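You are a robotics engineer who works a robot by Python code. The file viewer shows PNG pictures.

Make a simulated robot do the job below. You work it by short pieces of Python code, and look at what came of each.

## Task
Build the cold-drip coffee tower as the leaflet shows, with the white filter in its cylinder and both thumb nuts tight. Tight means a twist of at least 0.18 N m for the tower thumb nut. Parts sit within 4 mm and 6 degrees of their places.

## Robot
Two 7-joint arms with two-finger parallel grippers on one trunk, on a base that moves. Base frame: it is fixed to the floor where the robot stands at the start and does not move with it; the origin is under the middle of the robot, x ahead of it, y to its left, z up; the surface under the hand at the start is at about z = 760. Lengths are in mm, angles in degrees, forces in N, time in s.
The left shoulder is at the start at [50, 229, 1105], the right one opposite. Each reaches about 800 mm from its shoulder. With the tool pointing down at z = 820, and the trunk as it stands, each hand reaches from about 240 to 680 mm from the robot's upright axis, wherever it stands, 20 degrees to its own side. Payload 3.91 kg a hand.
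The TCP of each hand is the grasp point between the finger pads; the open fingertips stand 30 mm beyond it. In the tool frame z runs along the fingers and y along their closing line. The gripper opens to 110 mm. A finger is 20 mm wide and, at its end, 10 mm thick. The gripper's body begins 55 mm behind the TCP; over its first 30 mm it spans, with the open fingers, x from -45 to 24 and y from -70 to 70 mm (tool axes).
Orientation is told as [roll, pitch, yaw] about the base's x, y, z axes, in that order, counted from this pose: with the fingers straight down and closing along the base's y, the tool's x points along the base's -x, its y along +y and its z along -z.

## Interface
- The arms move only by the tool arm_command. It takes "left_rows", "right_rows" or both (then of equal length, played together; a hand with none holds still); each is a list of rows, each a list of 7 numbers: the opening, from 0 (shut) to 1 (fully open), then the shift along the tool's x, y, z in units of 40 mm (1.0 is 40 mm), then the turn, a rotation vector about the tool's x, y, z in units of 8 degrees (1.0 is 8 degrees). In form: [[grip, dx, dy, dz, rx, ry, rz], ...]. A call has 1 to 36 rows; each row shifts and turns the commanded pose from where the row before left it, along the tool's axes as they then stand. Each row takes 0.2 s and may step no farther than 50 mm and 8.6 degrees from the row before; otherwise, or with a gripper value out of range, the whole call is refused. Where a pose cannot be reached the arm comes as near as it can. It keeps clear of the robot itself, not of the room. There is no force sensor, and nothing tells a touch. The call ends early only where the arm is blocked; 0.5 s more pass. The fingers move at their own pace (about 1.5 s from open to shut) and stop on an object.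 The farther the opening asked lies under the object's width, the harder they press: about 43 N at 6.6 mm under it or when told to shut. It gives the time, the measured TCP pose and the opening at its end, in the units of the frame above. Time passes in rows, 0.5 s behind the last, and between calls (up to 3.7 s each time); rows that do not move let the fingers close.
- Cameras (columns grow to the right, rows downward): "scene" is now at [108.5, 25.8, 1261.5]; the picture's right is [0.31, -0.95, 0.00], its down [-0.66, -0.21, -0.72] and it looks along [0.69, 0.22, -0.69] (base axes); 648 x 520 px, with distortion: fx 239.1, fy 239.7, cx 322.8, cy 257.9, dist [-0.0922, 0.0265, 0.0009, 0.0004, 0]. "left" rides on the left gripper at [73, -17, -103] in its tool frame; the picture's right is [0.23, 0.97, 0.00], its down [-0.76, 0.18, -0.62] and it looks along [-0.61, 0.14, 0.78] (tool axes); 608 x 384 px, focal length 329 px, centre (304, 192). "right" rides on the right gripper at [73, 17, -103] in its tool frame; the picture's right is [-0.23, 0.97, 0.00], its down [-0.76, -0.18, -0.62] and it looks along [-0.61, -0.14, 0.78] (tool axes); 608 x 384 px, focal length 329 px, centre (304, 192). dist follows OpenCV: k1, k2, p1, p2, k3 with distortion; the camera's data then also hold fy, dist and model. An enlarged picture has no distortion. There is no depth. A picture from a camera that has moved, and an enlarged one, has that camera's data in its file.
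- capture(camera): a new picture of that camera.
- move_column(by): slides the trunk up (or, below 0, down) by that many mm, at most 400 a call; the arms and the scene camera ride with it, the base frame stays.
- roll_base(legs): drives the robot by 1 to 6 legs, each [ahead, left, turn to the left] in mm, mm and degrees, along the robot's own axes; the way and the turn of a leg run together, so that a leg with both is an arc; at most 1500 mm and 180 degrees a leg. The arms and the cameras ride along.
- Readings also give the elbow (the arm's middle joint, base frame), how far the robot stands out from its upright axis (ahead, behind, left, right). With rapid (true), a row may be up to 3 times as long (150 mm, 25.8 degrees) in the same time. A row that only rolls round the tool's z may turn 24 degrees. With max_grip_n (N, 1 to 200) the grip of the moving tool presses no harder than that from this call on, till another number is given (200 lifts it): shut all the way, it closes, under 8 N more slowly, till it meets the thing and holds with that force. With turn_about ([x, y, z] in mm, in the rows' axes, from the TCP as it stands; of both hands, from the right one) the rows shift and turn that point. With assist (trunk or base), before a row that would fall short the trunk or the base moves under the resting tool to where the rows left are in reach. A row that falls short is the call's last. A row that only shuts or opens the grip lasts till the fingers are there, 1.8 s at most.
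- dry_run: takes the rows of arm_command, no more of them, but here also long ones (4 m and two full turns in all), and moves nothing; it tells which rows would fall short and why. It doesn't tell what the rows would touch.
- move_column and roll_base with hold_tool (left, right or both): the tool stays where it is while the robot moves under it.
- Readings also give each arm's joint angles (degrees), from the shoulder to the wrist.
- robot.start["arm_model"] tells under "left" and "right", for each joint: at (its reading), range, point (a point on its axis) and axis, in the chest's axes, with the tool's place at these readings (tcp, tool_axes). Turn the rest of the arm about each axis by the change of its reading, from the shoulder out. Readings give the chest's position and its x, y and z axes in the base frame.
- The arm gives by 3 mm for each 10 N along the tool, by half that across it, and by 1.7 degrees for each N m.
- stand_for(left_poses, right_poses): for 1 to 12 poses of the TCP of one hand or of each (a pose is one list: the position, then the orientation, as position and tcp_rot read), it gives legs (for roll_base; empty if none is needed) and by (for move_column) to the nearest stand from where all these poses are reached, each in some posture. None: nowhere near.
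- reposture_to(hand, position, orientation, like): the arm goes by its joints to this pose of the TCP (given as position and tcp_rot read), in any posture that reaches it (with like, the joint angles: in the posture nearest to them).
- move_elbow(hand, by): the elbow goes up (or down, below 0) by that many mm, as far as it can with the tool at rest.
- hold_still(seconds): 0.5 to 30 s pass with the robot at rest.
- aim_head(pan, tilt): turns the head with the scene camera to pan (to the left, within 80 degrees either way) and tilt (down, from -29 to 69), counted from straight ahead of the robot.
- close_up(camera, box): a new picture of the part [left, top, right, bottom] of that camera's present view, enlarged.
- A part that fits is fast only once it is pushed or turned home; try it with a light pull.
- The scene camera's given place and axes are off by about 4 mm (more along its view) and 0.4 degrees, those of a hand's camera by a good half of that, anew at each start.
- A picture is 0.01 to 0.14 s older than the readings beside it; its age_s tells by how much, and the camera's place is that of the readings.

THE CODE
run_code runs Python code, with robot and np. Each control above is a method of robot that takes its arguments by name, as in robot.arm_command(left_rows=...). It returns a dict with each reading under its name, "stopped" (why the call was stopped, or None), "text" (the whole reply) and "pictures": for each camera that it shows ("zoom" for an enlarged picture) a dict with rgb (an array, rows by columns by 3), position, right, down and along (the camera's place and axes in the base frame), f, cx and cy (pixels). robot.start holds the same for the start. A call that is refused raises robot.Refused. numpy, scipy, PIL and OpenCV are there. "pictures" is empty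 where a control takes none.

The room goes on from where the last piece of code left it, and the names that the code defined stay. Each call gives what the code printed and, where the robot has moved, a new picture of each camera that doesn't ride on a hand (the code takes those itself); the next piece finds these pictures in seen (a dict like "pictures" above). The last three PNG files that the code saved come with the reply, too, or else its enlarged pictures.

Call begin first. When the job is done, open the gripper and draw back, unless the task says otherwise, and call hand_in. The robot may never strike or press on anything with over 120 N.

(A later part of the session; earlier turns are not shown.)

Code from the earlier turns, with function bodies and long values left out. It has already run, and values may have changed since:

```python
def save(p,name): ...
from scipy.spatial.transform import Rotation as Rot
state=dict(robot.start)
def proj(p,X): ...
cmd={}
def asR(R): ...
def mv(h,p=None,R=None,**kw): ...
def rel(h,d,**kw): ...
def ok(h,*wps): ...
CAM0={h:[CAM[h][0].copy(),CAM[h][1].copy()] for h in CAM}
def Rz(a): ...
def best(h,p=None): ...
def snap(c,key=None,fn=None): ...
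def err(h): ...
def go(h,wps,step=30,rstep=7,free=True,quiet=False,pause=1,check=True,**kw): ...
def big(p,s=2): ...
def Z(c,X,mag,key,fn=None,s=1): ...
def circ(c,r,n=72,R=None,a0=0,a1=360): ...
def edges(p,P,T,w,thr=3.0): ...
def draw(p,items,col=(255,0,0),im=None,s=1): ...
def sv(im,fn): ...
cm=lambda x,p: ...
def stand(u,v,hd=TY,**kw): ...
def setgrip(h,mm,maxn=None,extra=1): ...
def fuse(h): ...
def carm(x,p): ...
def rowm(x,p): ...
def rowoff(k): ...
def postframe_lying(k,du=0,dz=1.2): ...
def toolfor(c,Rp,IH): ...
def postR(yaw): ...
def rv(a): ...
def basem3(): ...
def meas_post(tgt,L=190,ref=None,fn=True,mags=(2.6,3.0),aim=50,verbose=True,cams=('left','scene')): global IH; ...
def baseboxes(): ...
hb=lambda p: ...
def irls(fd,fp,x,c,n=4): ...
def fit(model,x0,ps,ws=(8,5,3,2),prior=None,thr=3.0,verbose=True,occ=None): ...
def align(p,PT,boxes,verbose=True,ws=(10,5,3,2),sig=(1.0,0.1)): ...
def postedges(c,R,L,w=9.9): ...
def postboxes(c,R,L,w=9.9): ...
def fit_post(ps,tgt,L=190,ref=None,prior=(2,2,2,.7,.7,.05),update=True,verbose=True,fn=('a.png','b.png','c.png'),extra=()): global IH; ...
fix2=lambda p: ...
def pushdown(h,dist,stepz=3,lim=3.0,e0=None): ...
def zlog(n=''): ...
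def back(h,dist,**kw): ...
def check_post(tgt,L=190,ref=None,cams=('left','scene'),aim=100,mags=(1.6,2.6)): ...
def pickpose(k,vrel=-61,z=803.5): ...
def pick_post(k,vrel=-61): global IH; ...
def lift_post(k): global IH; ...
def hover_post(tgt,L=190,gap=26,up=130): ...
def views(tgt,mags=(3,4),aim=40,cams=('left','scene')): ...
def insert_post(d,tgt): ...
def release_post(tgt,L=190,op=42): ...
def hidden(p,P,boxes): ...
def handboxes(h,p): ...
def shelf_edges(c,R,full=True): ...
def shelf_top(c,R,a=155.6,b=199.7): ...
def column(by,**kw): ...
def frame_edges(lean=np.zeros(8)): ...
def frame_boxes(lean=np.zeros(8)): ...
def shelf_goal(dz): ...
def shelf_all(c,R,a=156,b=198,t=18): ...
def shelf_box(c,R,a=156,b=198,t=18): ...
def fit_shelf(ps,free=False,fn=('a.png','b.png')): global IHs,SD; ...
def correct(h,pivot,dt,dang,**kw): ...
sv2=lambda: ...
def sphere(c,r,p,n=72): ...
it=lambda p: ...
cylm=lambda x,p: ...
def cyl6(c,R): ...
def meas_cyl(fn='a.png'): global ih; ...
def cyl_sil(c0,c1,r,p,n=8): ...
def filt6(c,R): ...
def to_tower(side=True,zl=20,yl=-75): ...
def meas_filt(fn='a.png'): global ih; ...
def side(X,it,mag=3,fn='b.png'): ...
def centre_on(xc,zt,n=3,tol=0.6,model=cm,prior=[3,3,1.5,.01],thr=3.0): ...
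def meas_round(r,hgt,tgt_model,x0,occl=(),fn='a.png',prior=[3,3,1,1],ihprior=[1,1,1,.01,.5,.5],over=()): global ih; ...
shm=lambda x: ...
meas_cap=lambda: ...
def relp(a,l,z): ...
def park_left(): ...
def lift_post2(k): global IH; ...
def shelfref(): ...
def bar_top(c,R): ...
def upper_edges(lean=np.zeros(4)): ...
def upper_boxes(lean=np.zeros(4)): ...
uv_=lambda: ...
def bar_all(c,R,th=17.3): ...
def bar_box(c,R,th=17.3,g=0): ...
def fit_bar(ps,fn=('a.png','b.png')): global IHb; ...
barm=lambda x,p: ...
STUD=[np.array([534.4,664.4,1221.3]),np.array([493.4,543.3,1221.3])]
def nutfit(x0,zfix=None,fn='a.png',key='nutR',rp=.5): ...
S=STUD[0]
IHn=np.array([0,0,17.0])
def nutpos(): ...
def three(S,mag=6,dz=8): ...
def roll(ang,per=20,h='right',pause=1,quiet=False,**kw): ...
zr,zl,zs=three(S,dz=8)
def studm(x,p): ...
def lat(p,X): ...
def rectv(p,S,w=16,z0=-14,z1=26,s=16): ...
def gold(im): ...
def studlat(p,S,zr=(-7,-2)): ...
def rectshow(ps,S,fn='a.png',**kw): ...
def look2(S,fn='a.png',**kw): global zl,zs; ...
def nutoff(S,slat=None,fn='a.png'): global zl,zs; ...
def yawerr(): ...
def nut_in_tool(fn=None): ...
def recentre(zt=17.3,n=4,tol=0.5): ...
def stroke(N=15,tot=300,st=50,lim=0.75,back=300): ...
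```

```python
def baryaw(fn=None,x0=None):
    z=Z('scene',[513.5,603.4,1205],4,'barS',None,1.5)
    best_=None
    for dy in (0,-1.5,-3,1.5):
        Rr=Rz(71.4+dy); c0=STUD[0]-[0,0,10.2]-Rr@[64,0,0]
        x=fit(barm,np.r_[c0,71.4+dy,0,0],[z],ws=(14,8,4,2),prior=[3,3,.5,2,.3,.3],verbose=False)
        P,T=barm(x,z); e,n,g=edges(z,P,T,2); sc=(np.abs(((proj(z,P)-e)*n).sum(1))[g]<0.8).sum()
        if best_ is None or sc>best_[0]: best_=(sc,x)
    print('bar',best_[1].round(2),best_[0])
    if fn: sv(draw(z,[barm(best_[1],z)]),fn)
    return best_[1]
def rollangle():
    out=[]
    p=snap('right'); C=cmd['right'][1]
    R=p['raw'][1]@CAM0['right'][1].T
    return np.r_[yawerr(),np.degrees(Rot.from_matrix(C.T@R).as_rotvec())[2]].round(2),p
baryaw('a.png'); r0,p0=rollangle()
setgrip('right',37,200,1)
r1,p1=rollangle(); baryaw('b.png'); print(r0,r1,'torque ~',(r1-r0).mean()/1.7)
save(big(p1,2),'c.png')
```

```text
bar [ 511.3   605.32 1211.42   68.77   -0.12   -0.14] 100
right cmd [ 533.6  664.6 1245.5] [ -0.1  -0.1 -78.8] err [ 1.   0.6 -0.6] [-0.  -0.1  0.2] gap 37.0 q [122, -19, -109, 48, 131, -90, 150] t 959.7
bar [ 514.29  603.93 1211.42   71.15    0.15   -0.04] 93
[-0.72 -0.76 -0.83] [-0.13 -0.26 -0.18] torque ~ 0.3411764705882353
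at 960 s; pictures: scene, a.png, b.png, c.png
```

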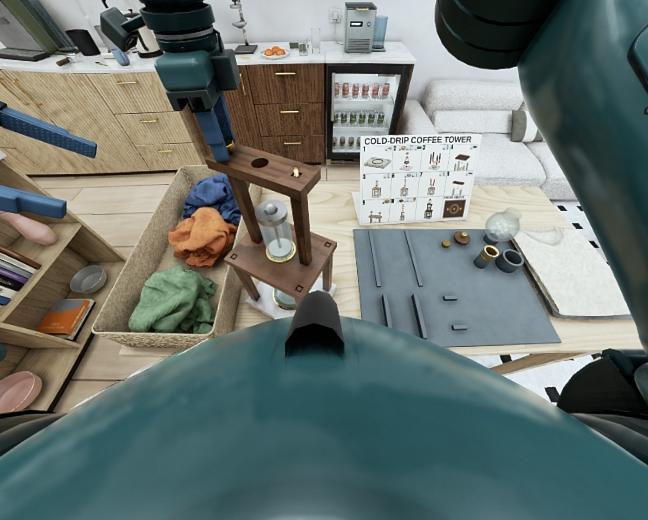

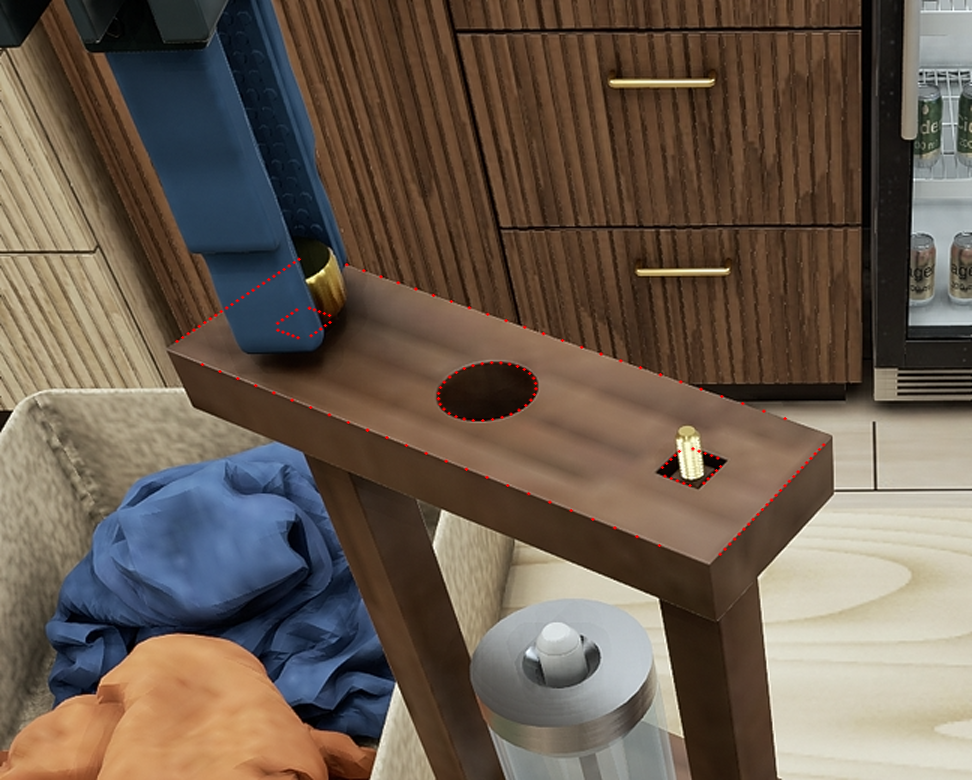

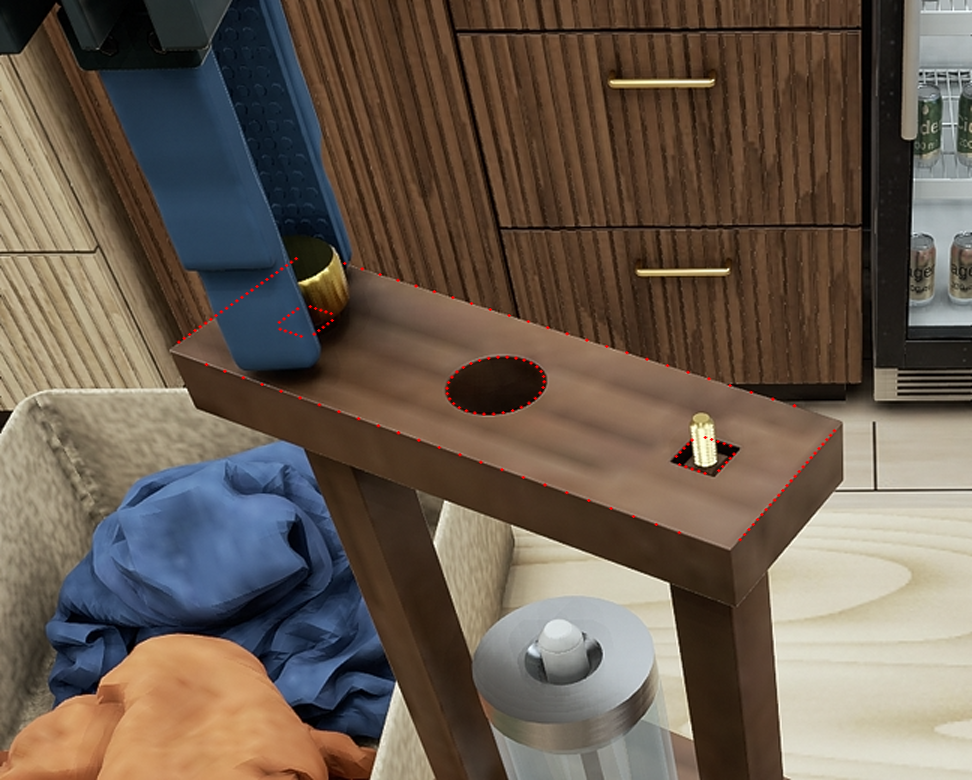

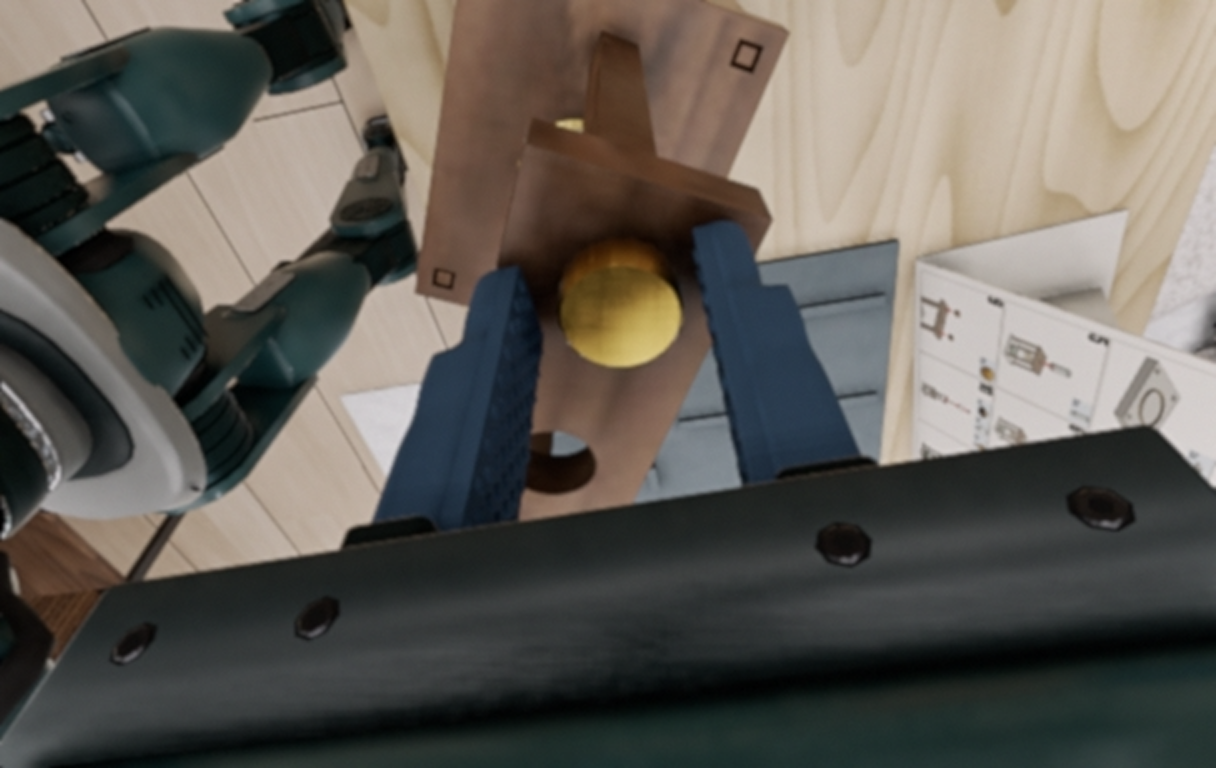

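```python
rel('right',[0,0,55],step=12)
roll(-150,20); fuse('right')
mv('right',[540,520,1305],[0,0,71])
mv('left',[330,900,1280],[0,-35,-58])
park_left()
stand(235,130)
N=np.array([775.6,123.05,785.2])
mv('right',[690,170,1200],[0,0,60])
column(-110)
setgrip('right',50)
print(ok('right',(N+[0,0,200],asR([0,0,20])),(N+[0,0,17],asR([0,0,20]))))
```

```text
right cmd [ 533.6  664.6 1300.5] [ -0.1  -0.1 -78.8] err [0.7 0.6 0. ] [ 0.  -0.1  0.2] gap 37.0 q [120, -22, -94, 36, 120, -103, 148] t 961.8
right cmd [ 533.8  664.7 1300.5] [-0.   0.1 71.3] err [-0.9 -0.7  0.6] [0.3 0.1 0.4] gap 37.0 q [116, -22, -84, 37, 108, -107, 0] t 963.7
right cmd [ 540.  520. 1305.] [ 0.  0. 71.] err [-1.   0.5  0.4] [0.3 0.1 0.3] gap 37.0 q [118, 10, -87, 78, 116, -103, 9] t 965.3
left cmd [ 330.  900. 1280.] [  0. -35. -58.] err [1.4 1.5 1.2] [ 0.1  0.1 -0.2] gap 109.8 q [64, 112, -41, 110, 139, -90, -57] t 966.7
left cmd [ 171.3 1105.3 1215.7] [  0. -15. -50.] err [2.1 0.1 1.3] [-0.   0.1 -0. ] gap 109.8 q [65, 125, -62, 85, 119, -99, -92] t 969.0
left elbow uv [  89.66  920.28 1354.8 ] wrist [ 320.9  1106.56 1400.83]
[215.7, 156.3, 9.5] [212.6, 158.6, 1275.8] [495.0, 295.0, 741.0, 324.0] None
stand uv [ 234.97  123.06 1275.8 ]
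right cmd [ 690.  170. 1200.] [ 0.  0. 60.] err [0.8 2.3 1. ] [-0.1  0.1 -0.2] gap 37.0 q [108, 22, -94, 88, 107, -94, 15] t 975.2
[213.7, 158.5, 1168.5] [-387.0, 116.0]
right cmd [ 689.7  172.4 1090.5] [ 0.   0.2 59.8] err [-0.1  0.3  0.4] [ 0. -0.  0.] gap 49.9 q [108, 22, -95, 88, 107, -93, 15] t 978.5
True
at 979 s; pictures: scene
```

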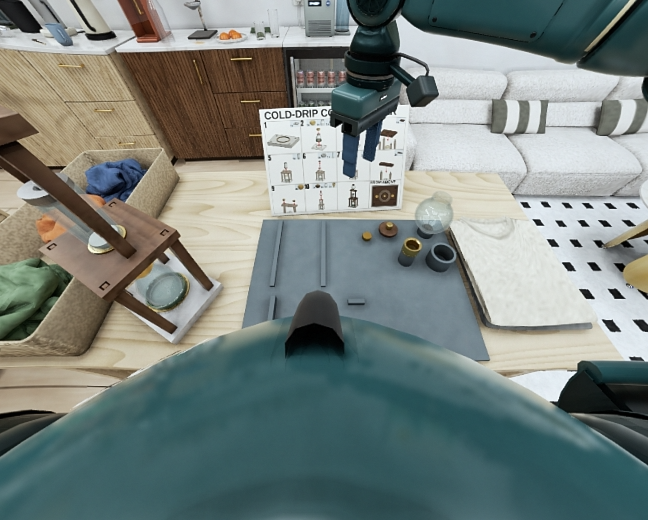

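```python
setgrip('right',42,200,0)
go('right',[(N+[0,0,200],[0,0,70]),(N+[0,0,60],None)],step=25)
xc,k=nutfit(np.r_[N,12.5],False,rp=.01)
mv('right',xc[:3]+[0,0,33],step=12)
xc,k=nutfit(np.r_[xc[:3],12.5],False,rp=.01)
p=snap('right'); save(big(p,2),'c.png')
```

```text
right cmd [ 689.7  172.4 1090.5] [ 0.   0.2 59.8] err [-0.1  0.3  0.4] [ 0. -0.  0.] gap 42.3 q [108, 22, -95, 88, 107, -93, 15] t 979.1
right cmd [775.6 123.  845.2] [ 0.  0. 70.] err [ 1.2  2.5 -2.1] [0.4 0.1 0.1] gap 42.3 q [84, 21, -106, 68, 92, -71, -13] t 981.9
fit [774.81 123.1  785.89  12.5 ] n [72] med 0.09 inl 1.0
in tool [ 3.2   0.93 57.08]
right cmd [774.8 123.1 818.9] [ 0.1 -0.2 70.1] err [-0.5  0.3  1. ] [ 0.2 -0.1  0.1] gap 42.3 q [82, 20, -106, 66, 90, -69, -14] t 983.0
fit [774.74 123.23 786.21  12.5 ] n [72] med 0.12 inl 1.0
in tool [ 0.06 -0.48 33.99]
at 983 s; pictures: scene, a.png, c.png
```

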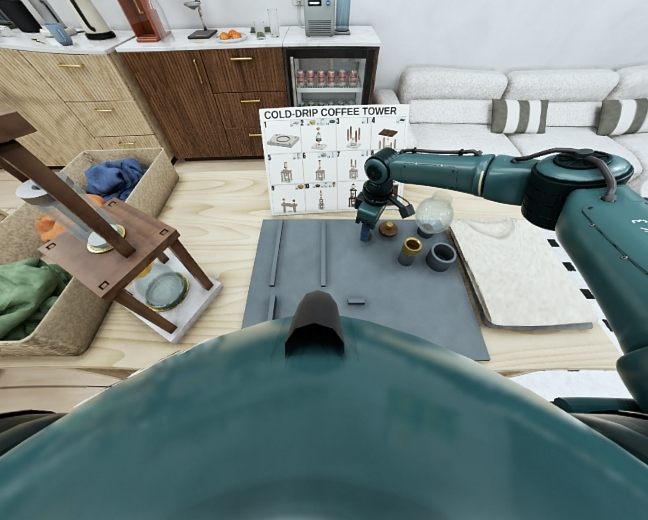

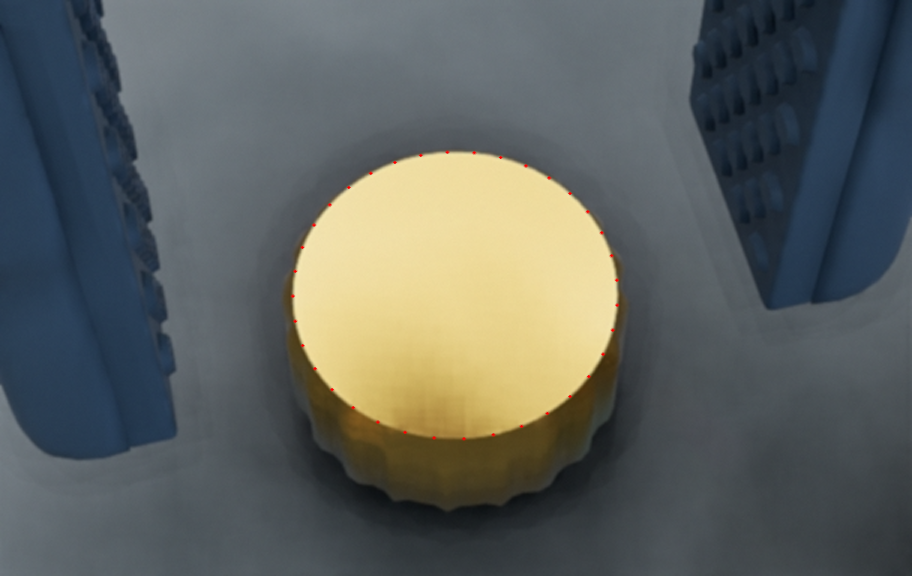

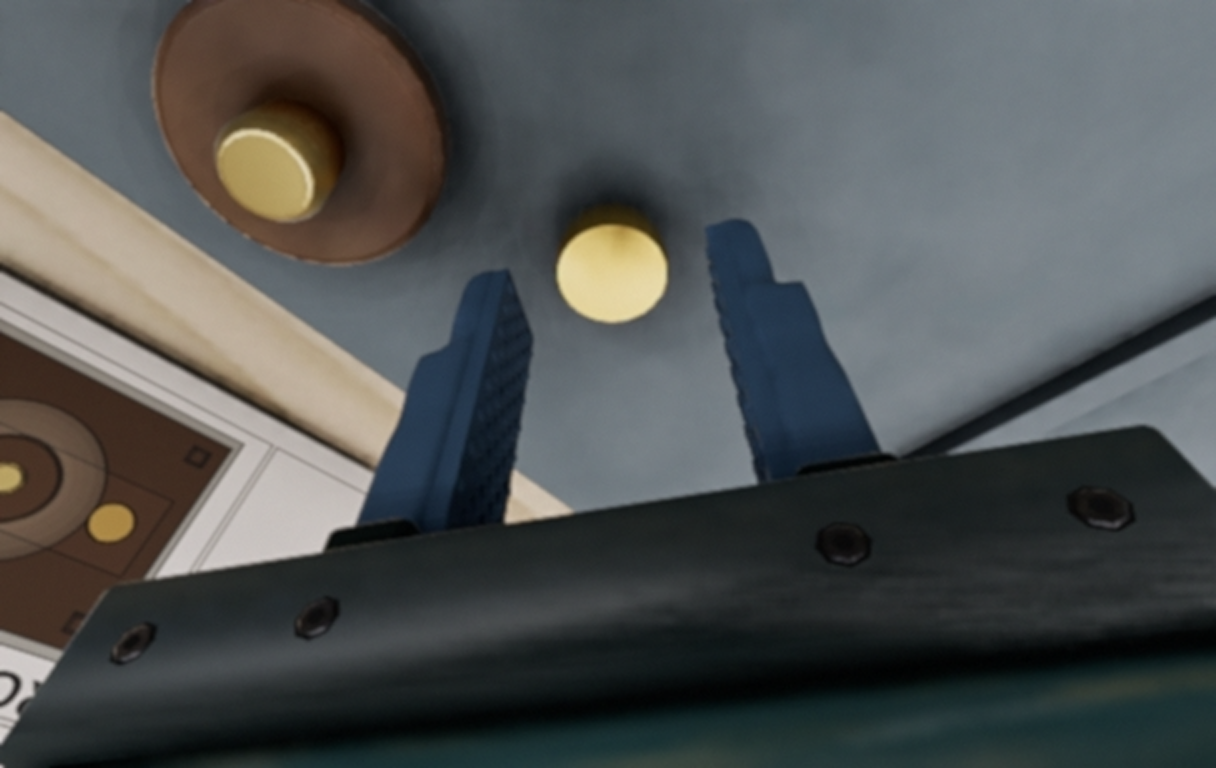

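```python
rel('right',[0,0,-15.5],step=5,free=False,pause=2)
k,c=recentre(17.2,tol=0.45)
setgrip('right',32,25,0)
setgrip('right',0,25,1)
print(nut_in_tool())
rel('right',[0,0,40],step=10)
k,c=nut_in_tool('a.png'); print(k,c); IHn=k.copy()
```

```text
right cmd [774.6 123.2 803.8] [ 0.1 -0.2 70.1] err [-0.3  0.2  1. ] [0.1 0.1 0. ] gap 42.3 q [80, 20, -107, 64, 90, -68, -14] t 984.3
  nut in tool [ 0.49 -0.18 18.86] top [774.3 123.  786. ]
  nut in tool [ 0.48 -0.16 17.93] top [774.1 122.7 786. ]
  nut in tool [ 0.53 -0.21 16.88] top [774.5 122.6 786. ]
  nut in tool [-0.31  0.29 17.9 ] top [774.1 123.  786.5]
right cmd [774.6 122.1 802.3] [ 0.1 -0.2 70.1] err [0.2 0.2 1.9] [ 0.1  0.  -0. ] gap 31.8 q [80, 20, -106, 64, 90, -68, -14] t 987.0
right cmd [774.6 122.1 802.3] [ 0.1 -0.2 70.1] err [-0.2  0.4  1.9] [0.1 0.1 0. ] gap 26.1 q [80, 20, -106, 64, 90, -68, -14] t 988.0
(array([-0.4 ,  0.06, 18.09]), array([774.37, 123.03, 786.4 ]))
right cmd [774.6 122.1 842.3] [ 0.1 -0.2 70.1] err [0.1 0.4 0.9] [0.2 0.1 0.1] gap 26.1 q [83, 22, -105, 69, 91, -71, -13] t 989.2
[-0.39  0.07 18.09] [775.08 122.69 825.34]
at 989 s; pictures: scene, b.png, a.png
```

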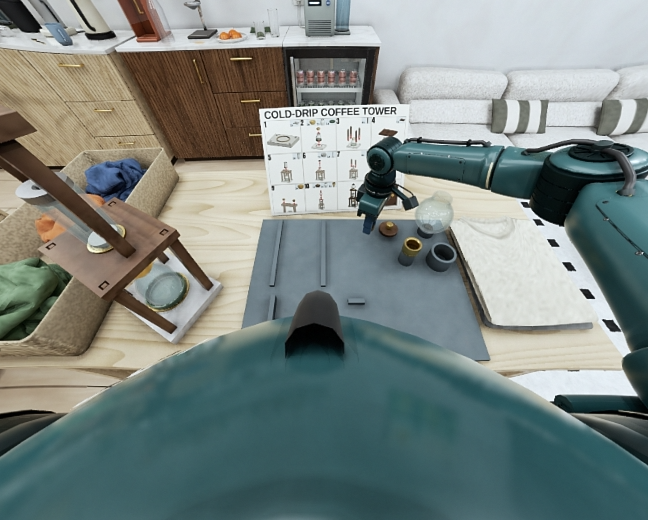

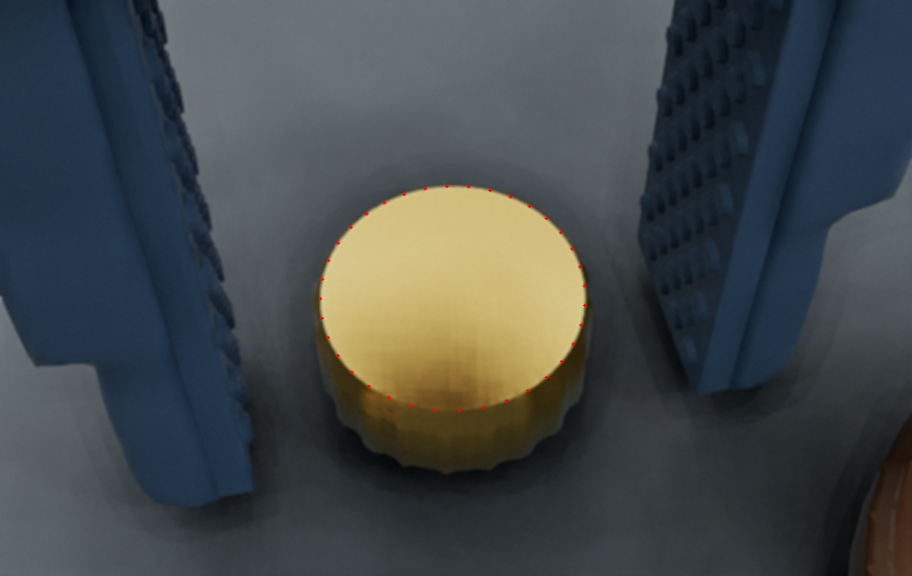

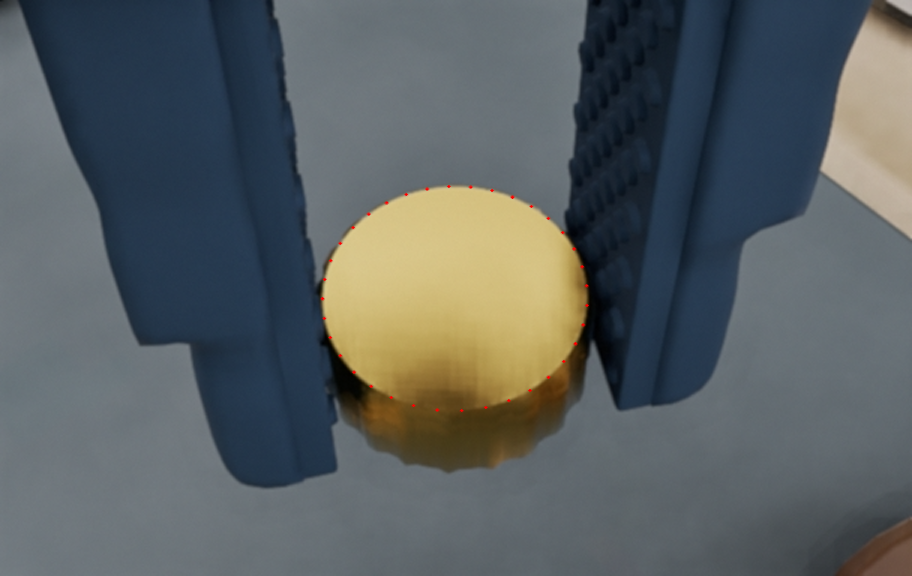

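```python
go('right',[(cmd['right'][0]+[0,0,150],None),([635,215,1195],[0,0,71])],step=30)
column(110)
print(cmd['right'][0])
stand(180,430)
print(cmd['right'][0],state['right_joint angles'])
mv('left',[330,900,1280],[0,-35,-58])
S=STUD[1]
mv('right',S+[0,0,34.7+35],[0,0,71.4],step=20)
print({k:v for k,v in state.items() if 'allow' in k}, state['right_joint angles'])
print(ok('left',([350,740,1270],asR([0,-50,-65]))))
```

```text
right cmd [ 635.  215. 1195.] [ 0.  0. 71.] err [-0.  -1.3  1.3] [-0.  -0.2 -0.1] gap 26.1 q [118, 14, -87, 82, 116, -103, 11] t 992.6
[213.4, 158.0, 1274.7] [-497.0, 6.0]
[ 634.83  214.42 1305.52]
[109.4, 447.8, 10.0] [110.0, 448.0, 1274.9] [485.0, 295.0, 741.0, 343.0] None
stand uv [ 179.32  425.03 1274.9 ]
[ 531.01  506.32 1306.32] [118.7, 13.9, -87.3, 82.3, 116.6, -102.6, 10.5]
left cmd [ 330.  900. 1280.] [  0. -35. -58.] err [-0.4 -1.4 -0.2] [0.1 0.2 0.1] gap 109.8 q [65, 110, -41, 111, 137, -91, -55] t 1001.8
right cmd [ 493.4  543.3 1291. ] [ 0.   0.  71.4] err [-1.3 -1.1  0.4] [-0.  -0.2 -0.2] gap 26.1 q [118, 9, -86, 85, 117, -100, 18] t 1002.9
{"right joints allow a turn about the tool's z of": [180.0, -190.0], "left joints allow a turn about the tool's z of": [120.0, -250.0]} [118.3, 8.8, -86.3, 85.2, 117.3, -99.7, 18.1]
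True
at 1003 s; pictures: scene
```

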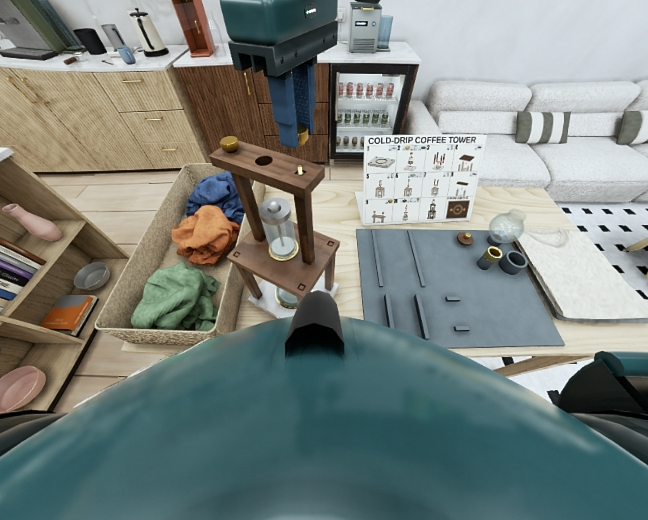

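```python
mv('left',[355,730,1270],[0,-50,-65])
roll(-165,15); fuse('right')
for i in range(2):
    e=nutpos()-(S+[0,0,16.6+5+ (8 if i==0 else 0)])
    rel('right',-e,step=6)
d=nutoff(S); sv(zl['rgb'],'b.png'); sv(zs['rgb'],'c.png')
```

```text
left cmd [ 355.  730. 1270.] [  0. -50. -65.] err [ 0.1  1.7 -1.8] [-0.1 -0.  -0.3] gap 109.8 q [67, 102, -42, 134, 143, -65, -42] t 1004.7
right cmd [ 492.7  542.7 1291.2] [   0.1    0.  -123.7] err [ 1.   0.8 -1.9] [ 0.2  0.1 -0.1] gap 26.1 q [114, 8, -80, 85, 113, -104, -145] t 1007.6
right cmd [ 492.9  543.1 1270.2] [   0.     0.1 -123.7] err [ 1.2 -0.2 -1.1] [0.1 0.  0. ] gap 26.1 q [111, 9, -81, 87, 111, -102, -144] t 1009.0
right cmd [ 492.7  543.8 1261.8] [  -0.     0.1 -123.7] err [ 0.8  1.4 -0.1] [ 0.1  0.1 -0. ] gap 26.1 q [111, 9, -82, 88, 110, -102, -144] t 1009.7
nut-stud [0.95 0.55] dz 4.92 offs [-1.1  -0.26]
at 1010 s; pictures: scene, a.png, b.png, c.png
```

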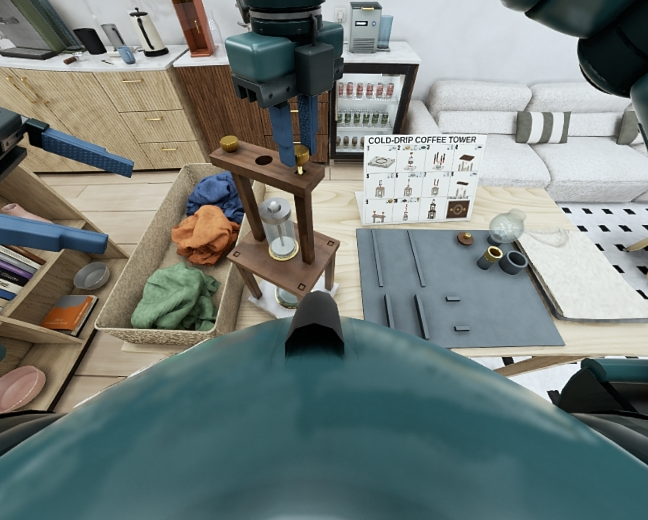

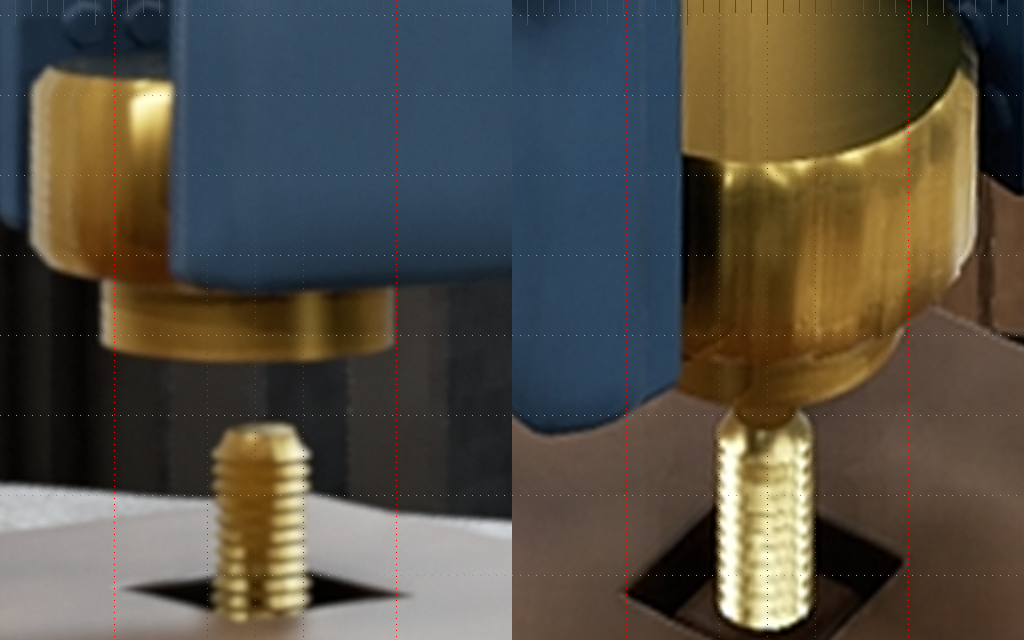

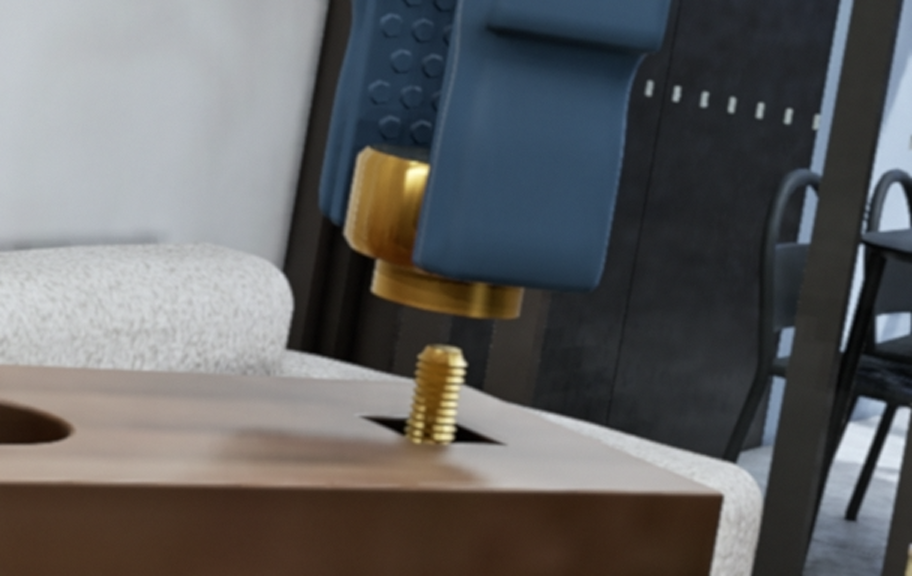

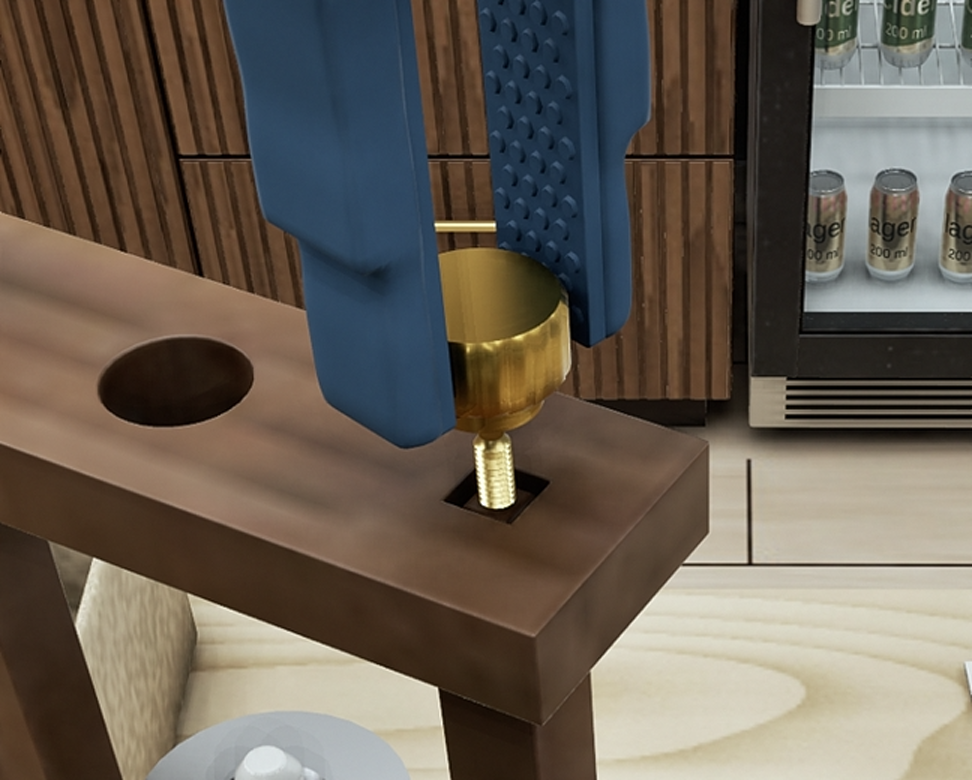

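```python
rel('right',[-d[0]*.6,-d[1]*.6,-3],free=False,pause=2,step=2)
for i in range(5):
    d=nutoff(S)
    if np.linalg.norm(d[:2])<0.5: break
    rel('right',[-d[0]*.55,-d[1]*.55,0],free=False,pause=2,quiet=True)
lag=0
for i in range(8):
    g=0.3 if d[2]>-0.5 else 0
    rel('right',[-d[0]*g,-d[1]*g,-1.5],free=False,pause=2,quiet=True)
    d1=nutoff(S); lag=max(0,lag+1.5-(d[2]-d1[2])); d=d1
    print('lag %.1f'%lag,err('right')[0].round(1),cmd['right'][0])
    if lag>1.5: break
```

```text
right cmd [ 492.3  543.7 1258.7] [  -0.     0.1 -123.7] err [-0.2  0.7 -0.4] [0.1 0.1 0.1] gap 26.1 q [111, 9, -83, 89, 111, -100, -144] t 1010.9
nut-stud [-1.    0.31] dz 1.8 offs [ 0.65 -0.58]
nut-stud [-0.91 -0.83] dz 2.79 offs [1.22 0.55]
nut-stud [ 1.08 -0.55] dz 2.68 offs [-0.57  0.83]
nut-stud [-0.2   0.37] dz 2.43 offs [-0.05 -0.41]
nut-stud [-0.24  0.43] dz 1.16 offs [-0.05 -0.48]
lag 0.2 [-0.3  0.4  0.8] [ 492.79  544.23 1257.24]
nut-stud [-0.46  0.47] dz -0.03 offs [ 0.11 -0.58]
lag 0.5 [-1.1  0.5  1.4] [ 492.87  544.1  1255.74]
nut-stud [-0.15  0.53] dz -2.31 offs [-0.18 -0.55]
lag 0.0 [-0.5  0.6  0.7] [ 493.01  543.96 1254.24]
nut-stud [-0.19  0.58] dz -2.91 offs [-0.18 -0.61]
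lag 0.9 [-0.6  0.8  1. ] [ 493.01  543.96 1252.74]
nut-stud [-0.91  0.37] dz -4.93 offs [ 0.53 -0.61]
lag 0.4 [-0.3  1.   0.2] [ 493.01  543.96 1251.24]
nut-stud [-0.91  0.42] dz -5.39 offs [ 0.51 -0.65]
lag 1.4 [-0.2  0.5  1.3] [ 493.01  543.96 1249.74]
nut-stud [-1.19  0.56] dz -5.47 offs [ 0.66 -0.87]
lag 2.8 [-0.4  0.5  2.8] [ 493.01  543.96 1248.24]
at 1018 s; pictures: scene, a.png
```

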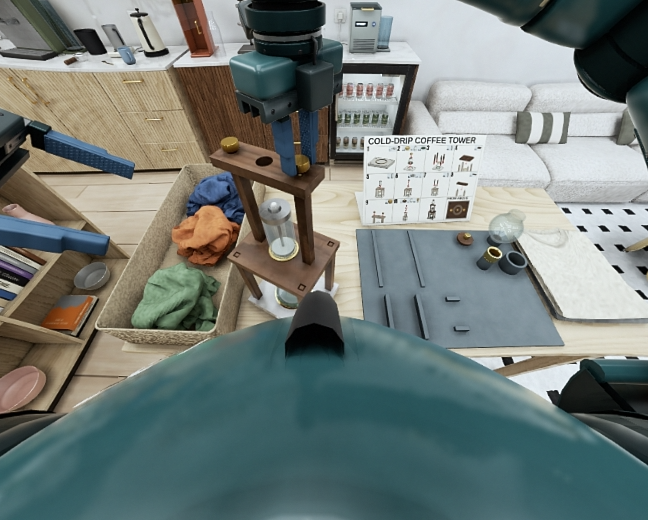

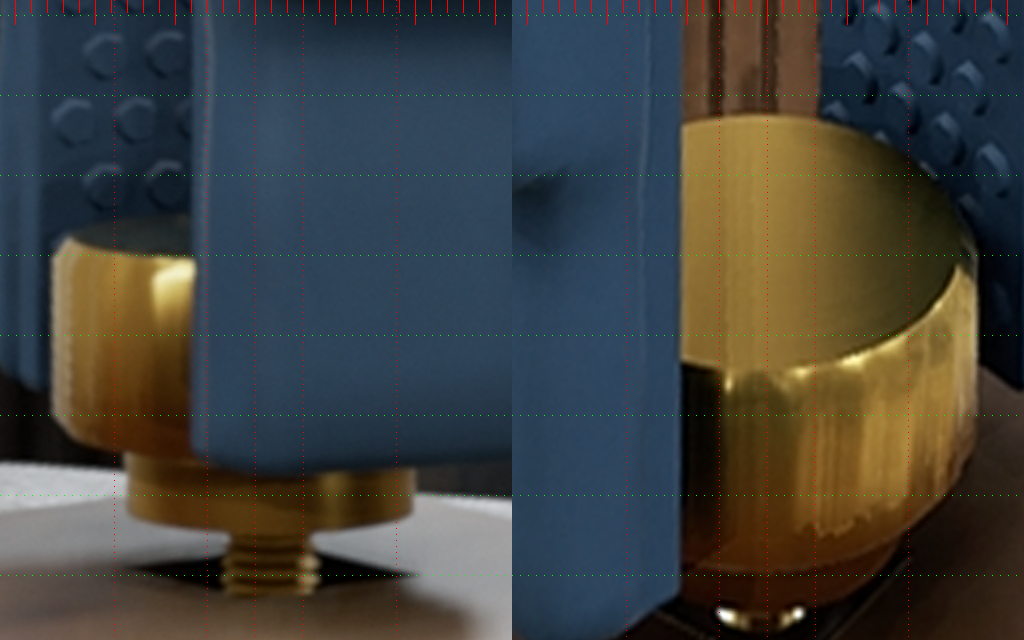

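```python
rel('right',[0.3,-0.3,0.5],free=False,pause=1)
for i in range(6):
    roll(50,12.5,quiet=True,pause=1)
    print(i,'err',err('right')[0].round(1),'roll err',yawerr(),state['right_joint angles'])
    if np.mean(yawerr())<-0.8: break
look2(S,'c.png')
dn=stroke(); look2(S,'a.png')
```

```text
right cmd [ 493.3  543.7 1248.7] [  -0.     0.1 -123.7] err [-0.7  0.8  2.3] [ 0.1 -0.1 -0. ] gap 26.0 q [110, 9, -83, 90, 110, -100, -143] t 1018.3
0 err [-0.7  0.8  2.1] roll err [-0.14, -0.12] [114.4, 9.7, -88.3, 89.7, 113.8, -95.6, -95.2]
1 err [-0.   0.8  2.9] roll err [0.07, 0.08] [119.6, 9.5, -94.2, 89.4, 118.9, -91.2, -47.4]
2 err [0.4 0.3 2.4] roll err [0.06, 0.08] [124.9, 8.8, -100.8, 89.5, 124.4, -86.3, -0.3]
3 err [-1.2 -0.4  1.6] roll err [0.24, 0.08] [132.5, 6.9, -109.8, 89.6, 132.7, -80.1, 44.9]
4 err [-0.8  0.1  1.2] roll err [0.34, 0.18] [137.4, 4.7, -116.0, 89.6, 139.1, -76.3, 90.9]
5 err [-1.6  0.8  1.4] roll err [0.2, 0.18] [138.2, 4.3, -116.9, 89.6, 140.2, -75.7, 140.1]
stud lat [-0.25  1.55] [ 1.75 -1.95] lat [-0.82 -0.57  0.  ] [ 0.28 -0.96  0.  ]
right cmd [ 493.3  543.7 1248.7] [  0.1   0.1 -63.7] err [-1.6  0.8 -0.9] [-0.   0.   0.1] gap 36.5 q [138, 4, -117, 90, 140, -76, 140] t 1026.3
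  nut in tool [-0.33 -0.1  17.06] top [ 492.   542.9 1231.8]
right cmd [ 493.3  543.7 1248.7] [  -0.     0.1 -123.7] err [-1.1 -0.4 -0.1] [0.1 0.1 0. ] gap 26.2 q [108, 9, -80, 90, 108, -102, -143] t 1031.0
   50 err [-0.2  0.5  2.3] roll err [0.09, 0.18] gap 26.2 q2,q7 9.6 -93.7
   100 err [-0.3  0.2  1.8] roll err [0.02, -0.02] gap 26.2 q2,q7 9.8 -45.5
   150 err [-0.4  0.9  1.3] roll err [-0.13, -0.12] gap 26.2 q2,q7 9.2 1.6
   200 err [-1.  -0.   0.4] roll err [-0.2, -0.12] gap 26.2 q2,q7 8.2 47.6
   250 err [-0.2 -0.9  0. ] roll err [0.04, -0.02] gap 26.2 q2,q7 6.0 92.9
   300 err [-0.6  0.2 -0.5] roll err [-0.01, 0.08] gap 26.2 q2,q7 4.2 139.9
stud lat [ 0.05 -0.2 ] [ 0.2 -2. ] lat [-0.82 -0.57  0.  ] [ 0.28 -0.96  0.  ]
at 1039 s; pictures: scene, c.png, b.png, a.png
```

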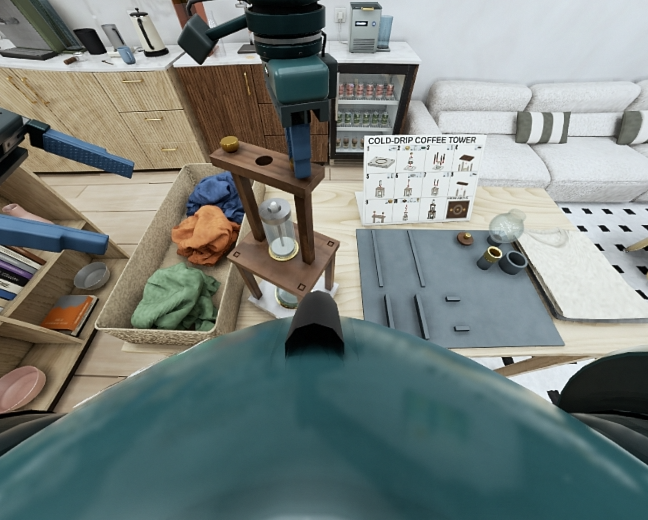

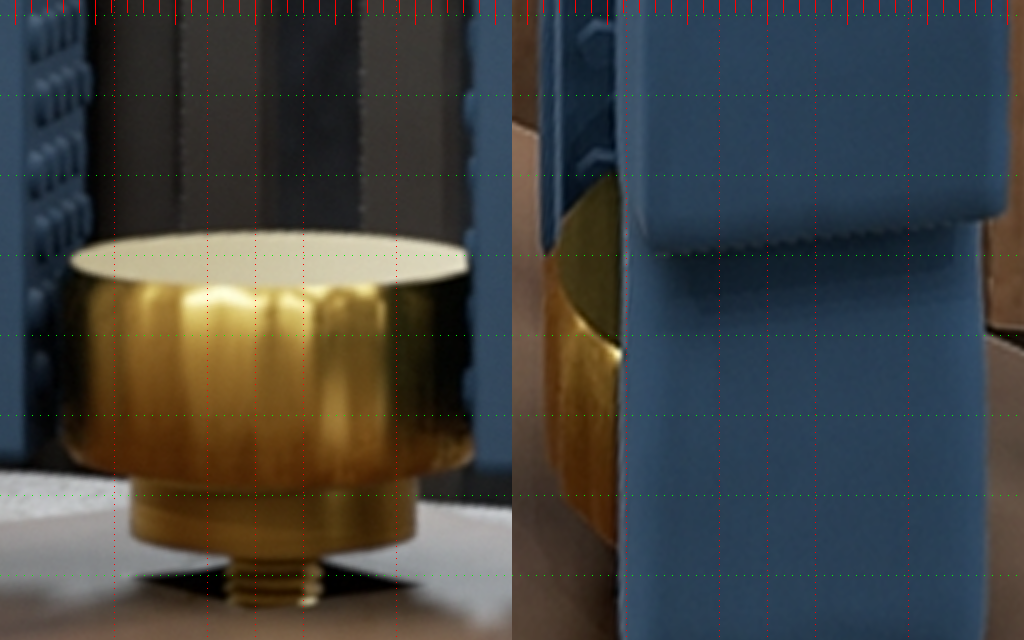

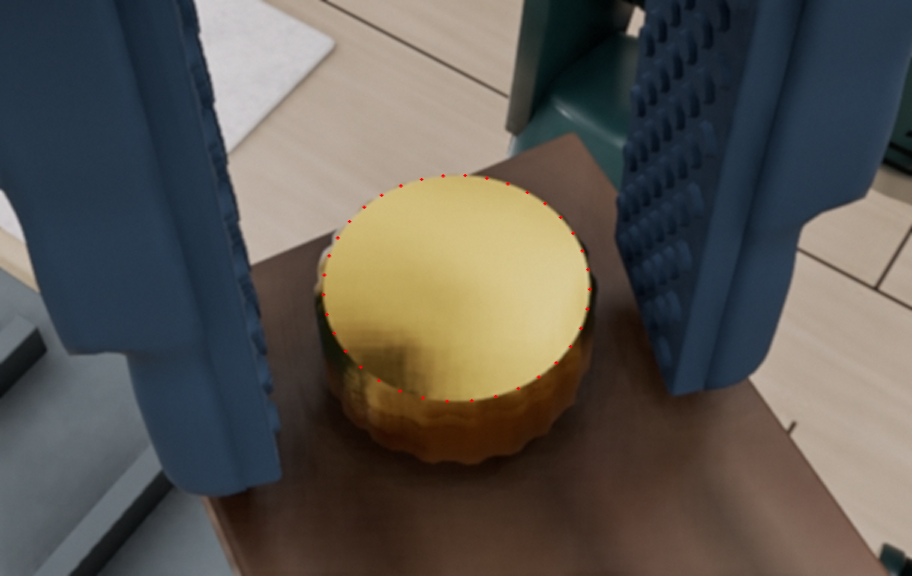

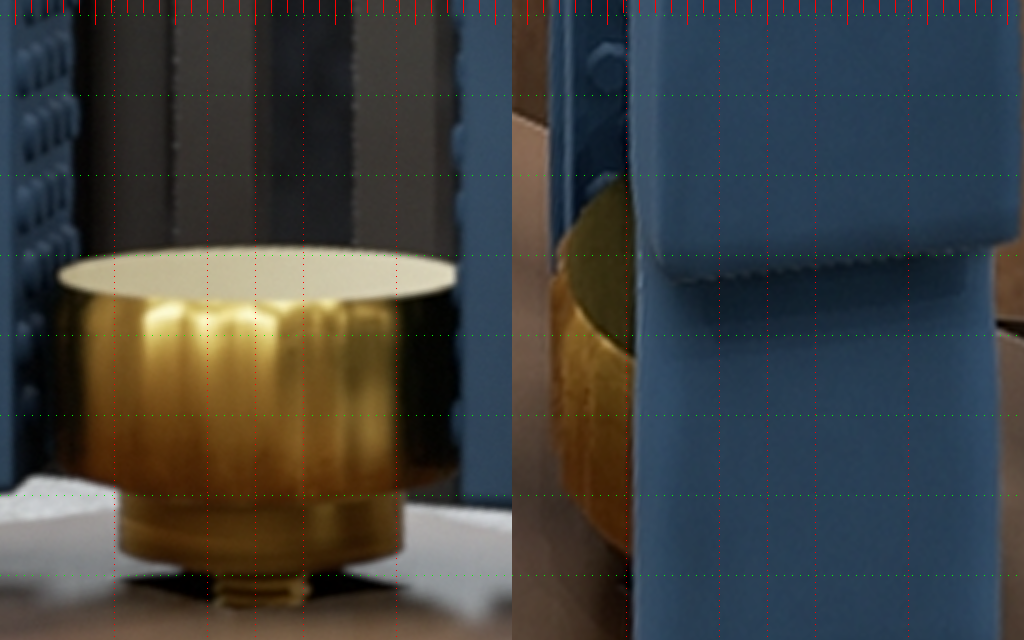

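```python
for j in range(2):
    dn=stroke(lim=0.55); look2(S,fn='ac'[j]+'.png')
    if dn<300: break
baryaw()
```

```text
right cmd [ 493.3  543.7 1247.5] [  0.1   0.1 -63.7] err [-0.6  0.4 -0.5] [-0.2 -0.  -0.1] gap 37.2 q [138, 4, -117, 90, 140, -75, 140] t 1039.4
  nut in tool [-0.69  0.02 16.76] top [ 492.7  543.5 1231. ]
  nut in tool [ 0.75  0.07 17.67] top [ 493.3  543.5 1231.1]
  nut in tool [-0.62 -0.07 16.69] top [ 492.9  543.8 1231.2]
  nut in tool [ 0.7   0.12 16.67] top [ 492.8  543.8 1230.8]
right cmd [ 493.4  543.7 1248.5] [  -0.     0.1 -123.7] err [-0.7  0.4  0.2] [0.1 0.  0.2] gap 26.4 q [108, 9, -81, 90, 108, -102, -143] t 1046.7
   50 err [-1.2  0.4  2.3] roll err [-0.05, -0.02] gap 26.4 q2,q7 9.7 -94.1
   100 err [-1.3  0.6  2.1] roll err [-0.15, -0.12] gap 26.4 q2,q7 9.7 -45.9
   150 err [-0.3 -0.7  0.5] roll err [-0.07, -0.02] gap 26.4 q2,q7 9.5 1.6
   200 err [-0.5  0.1  0. ] roll err [0.12, 0.08] gap 26.4 q2,q7 8.1 47.7
   250 err [-0.9 -0.4  0.1] roll err [-0.08, 0.08] gap 26.4 q2,q7 5.8 92.6
   300 err [-1.1 -0.2 -0.1] roll err [-0.25, -0.12] gap 26.4 q2,q7 4.3 139.8
stud lat [1.2 1.5] [ 0.35 -1.9 ] lat [-0.82 -0.57  0.  ] [ 0.28 -0.96  0.  ]
right cmd [ 493.4  543.7 1247.3] [  0.1   0.1 -63.7] err [ 0.2  0.2 -1.1] [-0.1 -0.1  0.1] gap 37.5 q [138, 4, -117, 90, 140, -75, 140] t 1055.4
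  nut in tool [ 0.09 -0.95 16.77] top [ 493.   543.8 1231.4]
  nut in tool [-0.03  0.58 16.92] top [ 493.   543.8 1230.7]
  nut in tool [ 0.7  -0.06 18.02] top [ 493.   543.5 1230.9]
  nut in tool [-0.72 -0.17 16.97] top [ 493.   543.5 1231. ]
right cmd [ 493.1  543.9 1247.7] [  -0.     0.1 -123.7] err [ 0.5 -0.2  0.7] [-0.2 -0.1  0. ] gap 26.5 q [108, 9, -81, 90, 108, -102, -143] t 1062.8
   50 err [0.8 0.  2.1] roll err [0.07, 0.08] gap 26.5 q2,q7 9.6 -94.2
   100 err [-0.4 -0.3  1.1] roll err [0.18, 0.18] gap 26.5 q2,q7 9.9 -45.7
   150 err [ 0.3 -1.6  0.7] roll err [0.14, -0.02] gap 26.5 q2,q7 9.6 1.4
   200 err [ 0.6 -1.4  0.4] roll err [-0.13, -0.12] gap 26.5 q2,q7 8.3 47.6
   250 err [0.5 0.7 0.8] roll err [-0.01, -0.02] gap 26.5 q2,q7 5.8 92.6
   300 err [0.3 0.9 1.3] roll err [-0.06, -0.12] gap 26.5 q2,q7 3.8 138.8
stud lat [-1.75  0.4 ] [-1.15 -2.  ] lat [-0.82 -0.57  0.  ] [ 0.28 -0.96  0.  ]
bar [ 515.25  604.03 1211.29   70.92   -0.05    0.23] 84
at 1071 s; pictures: scene, a.png, b.png, c.png
```

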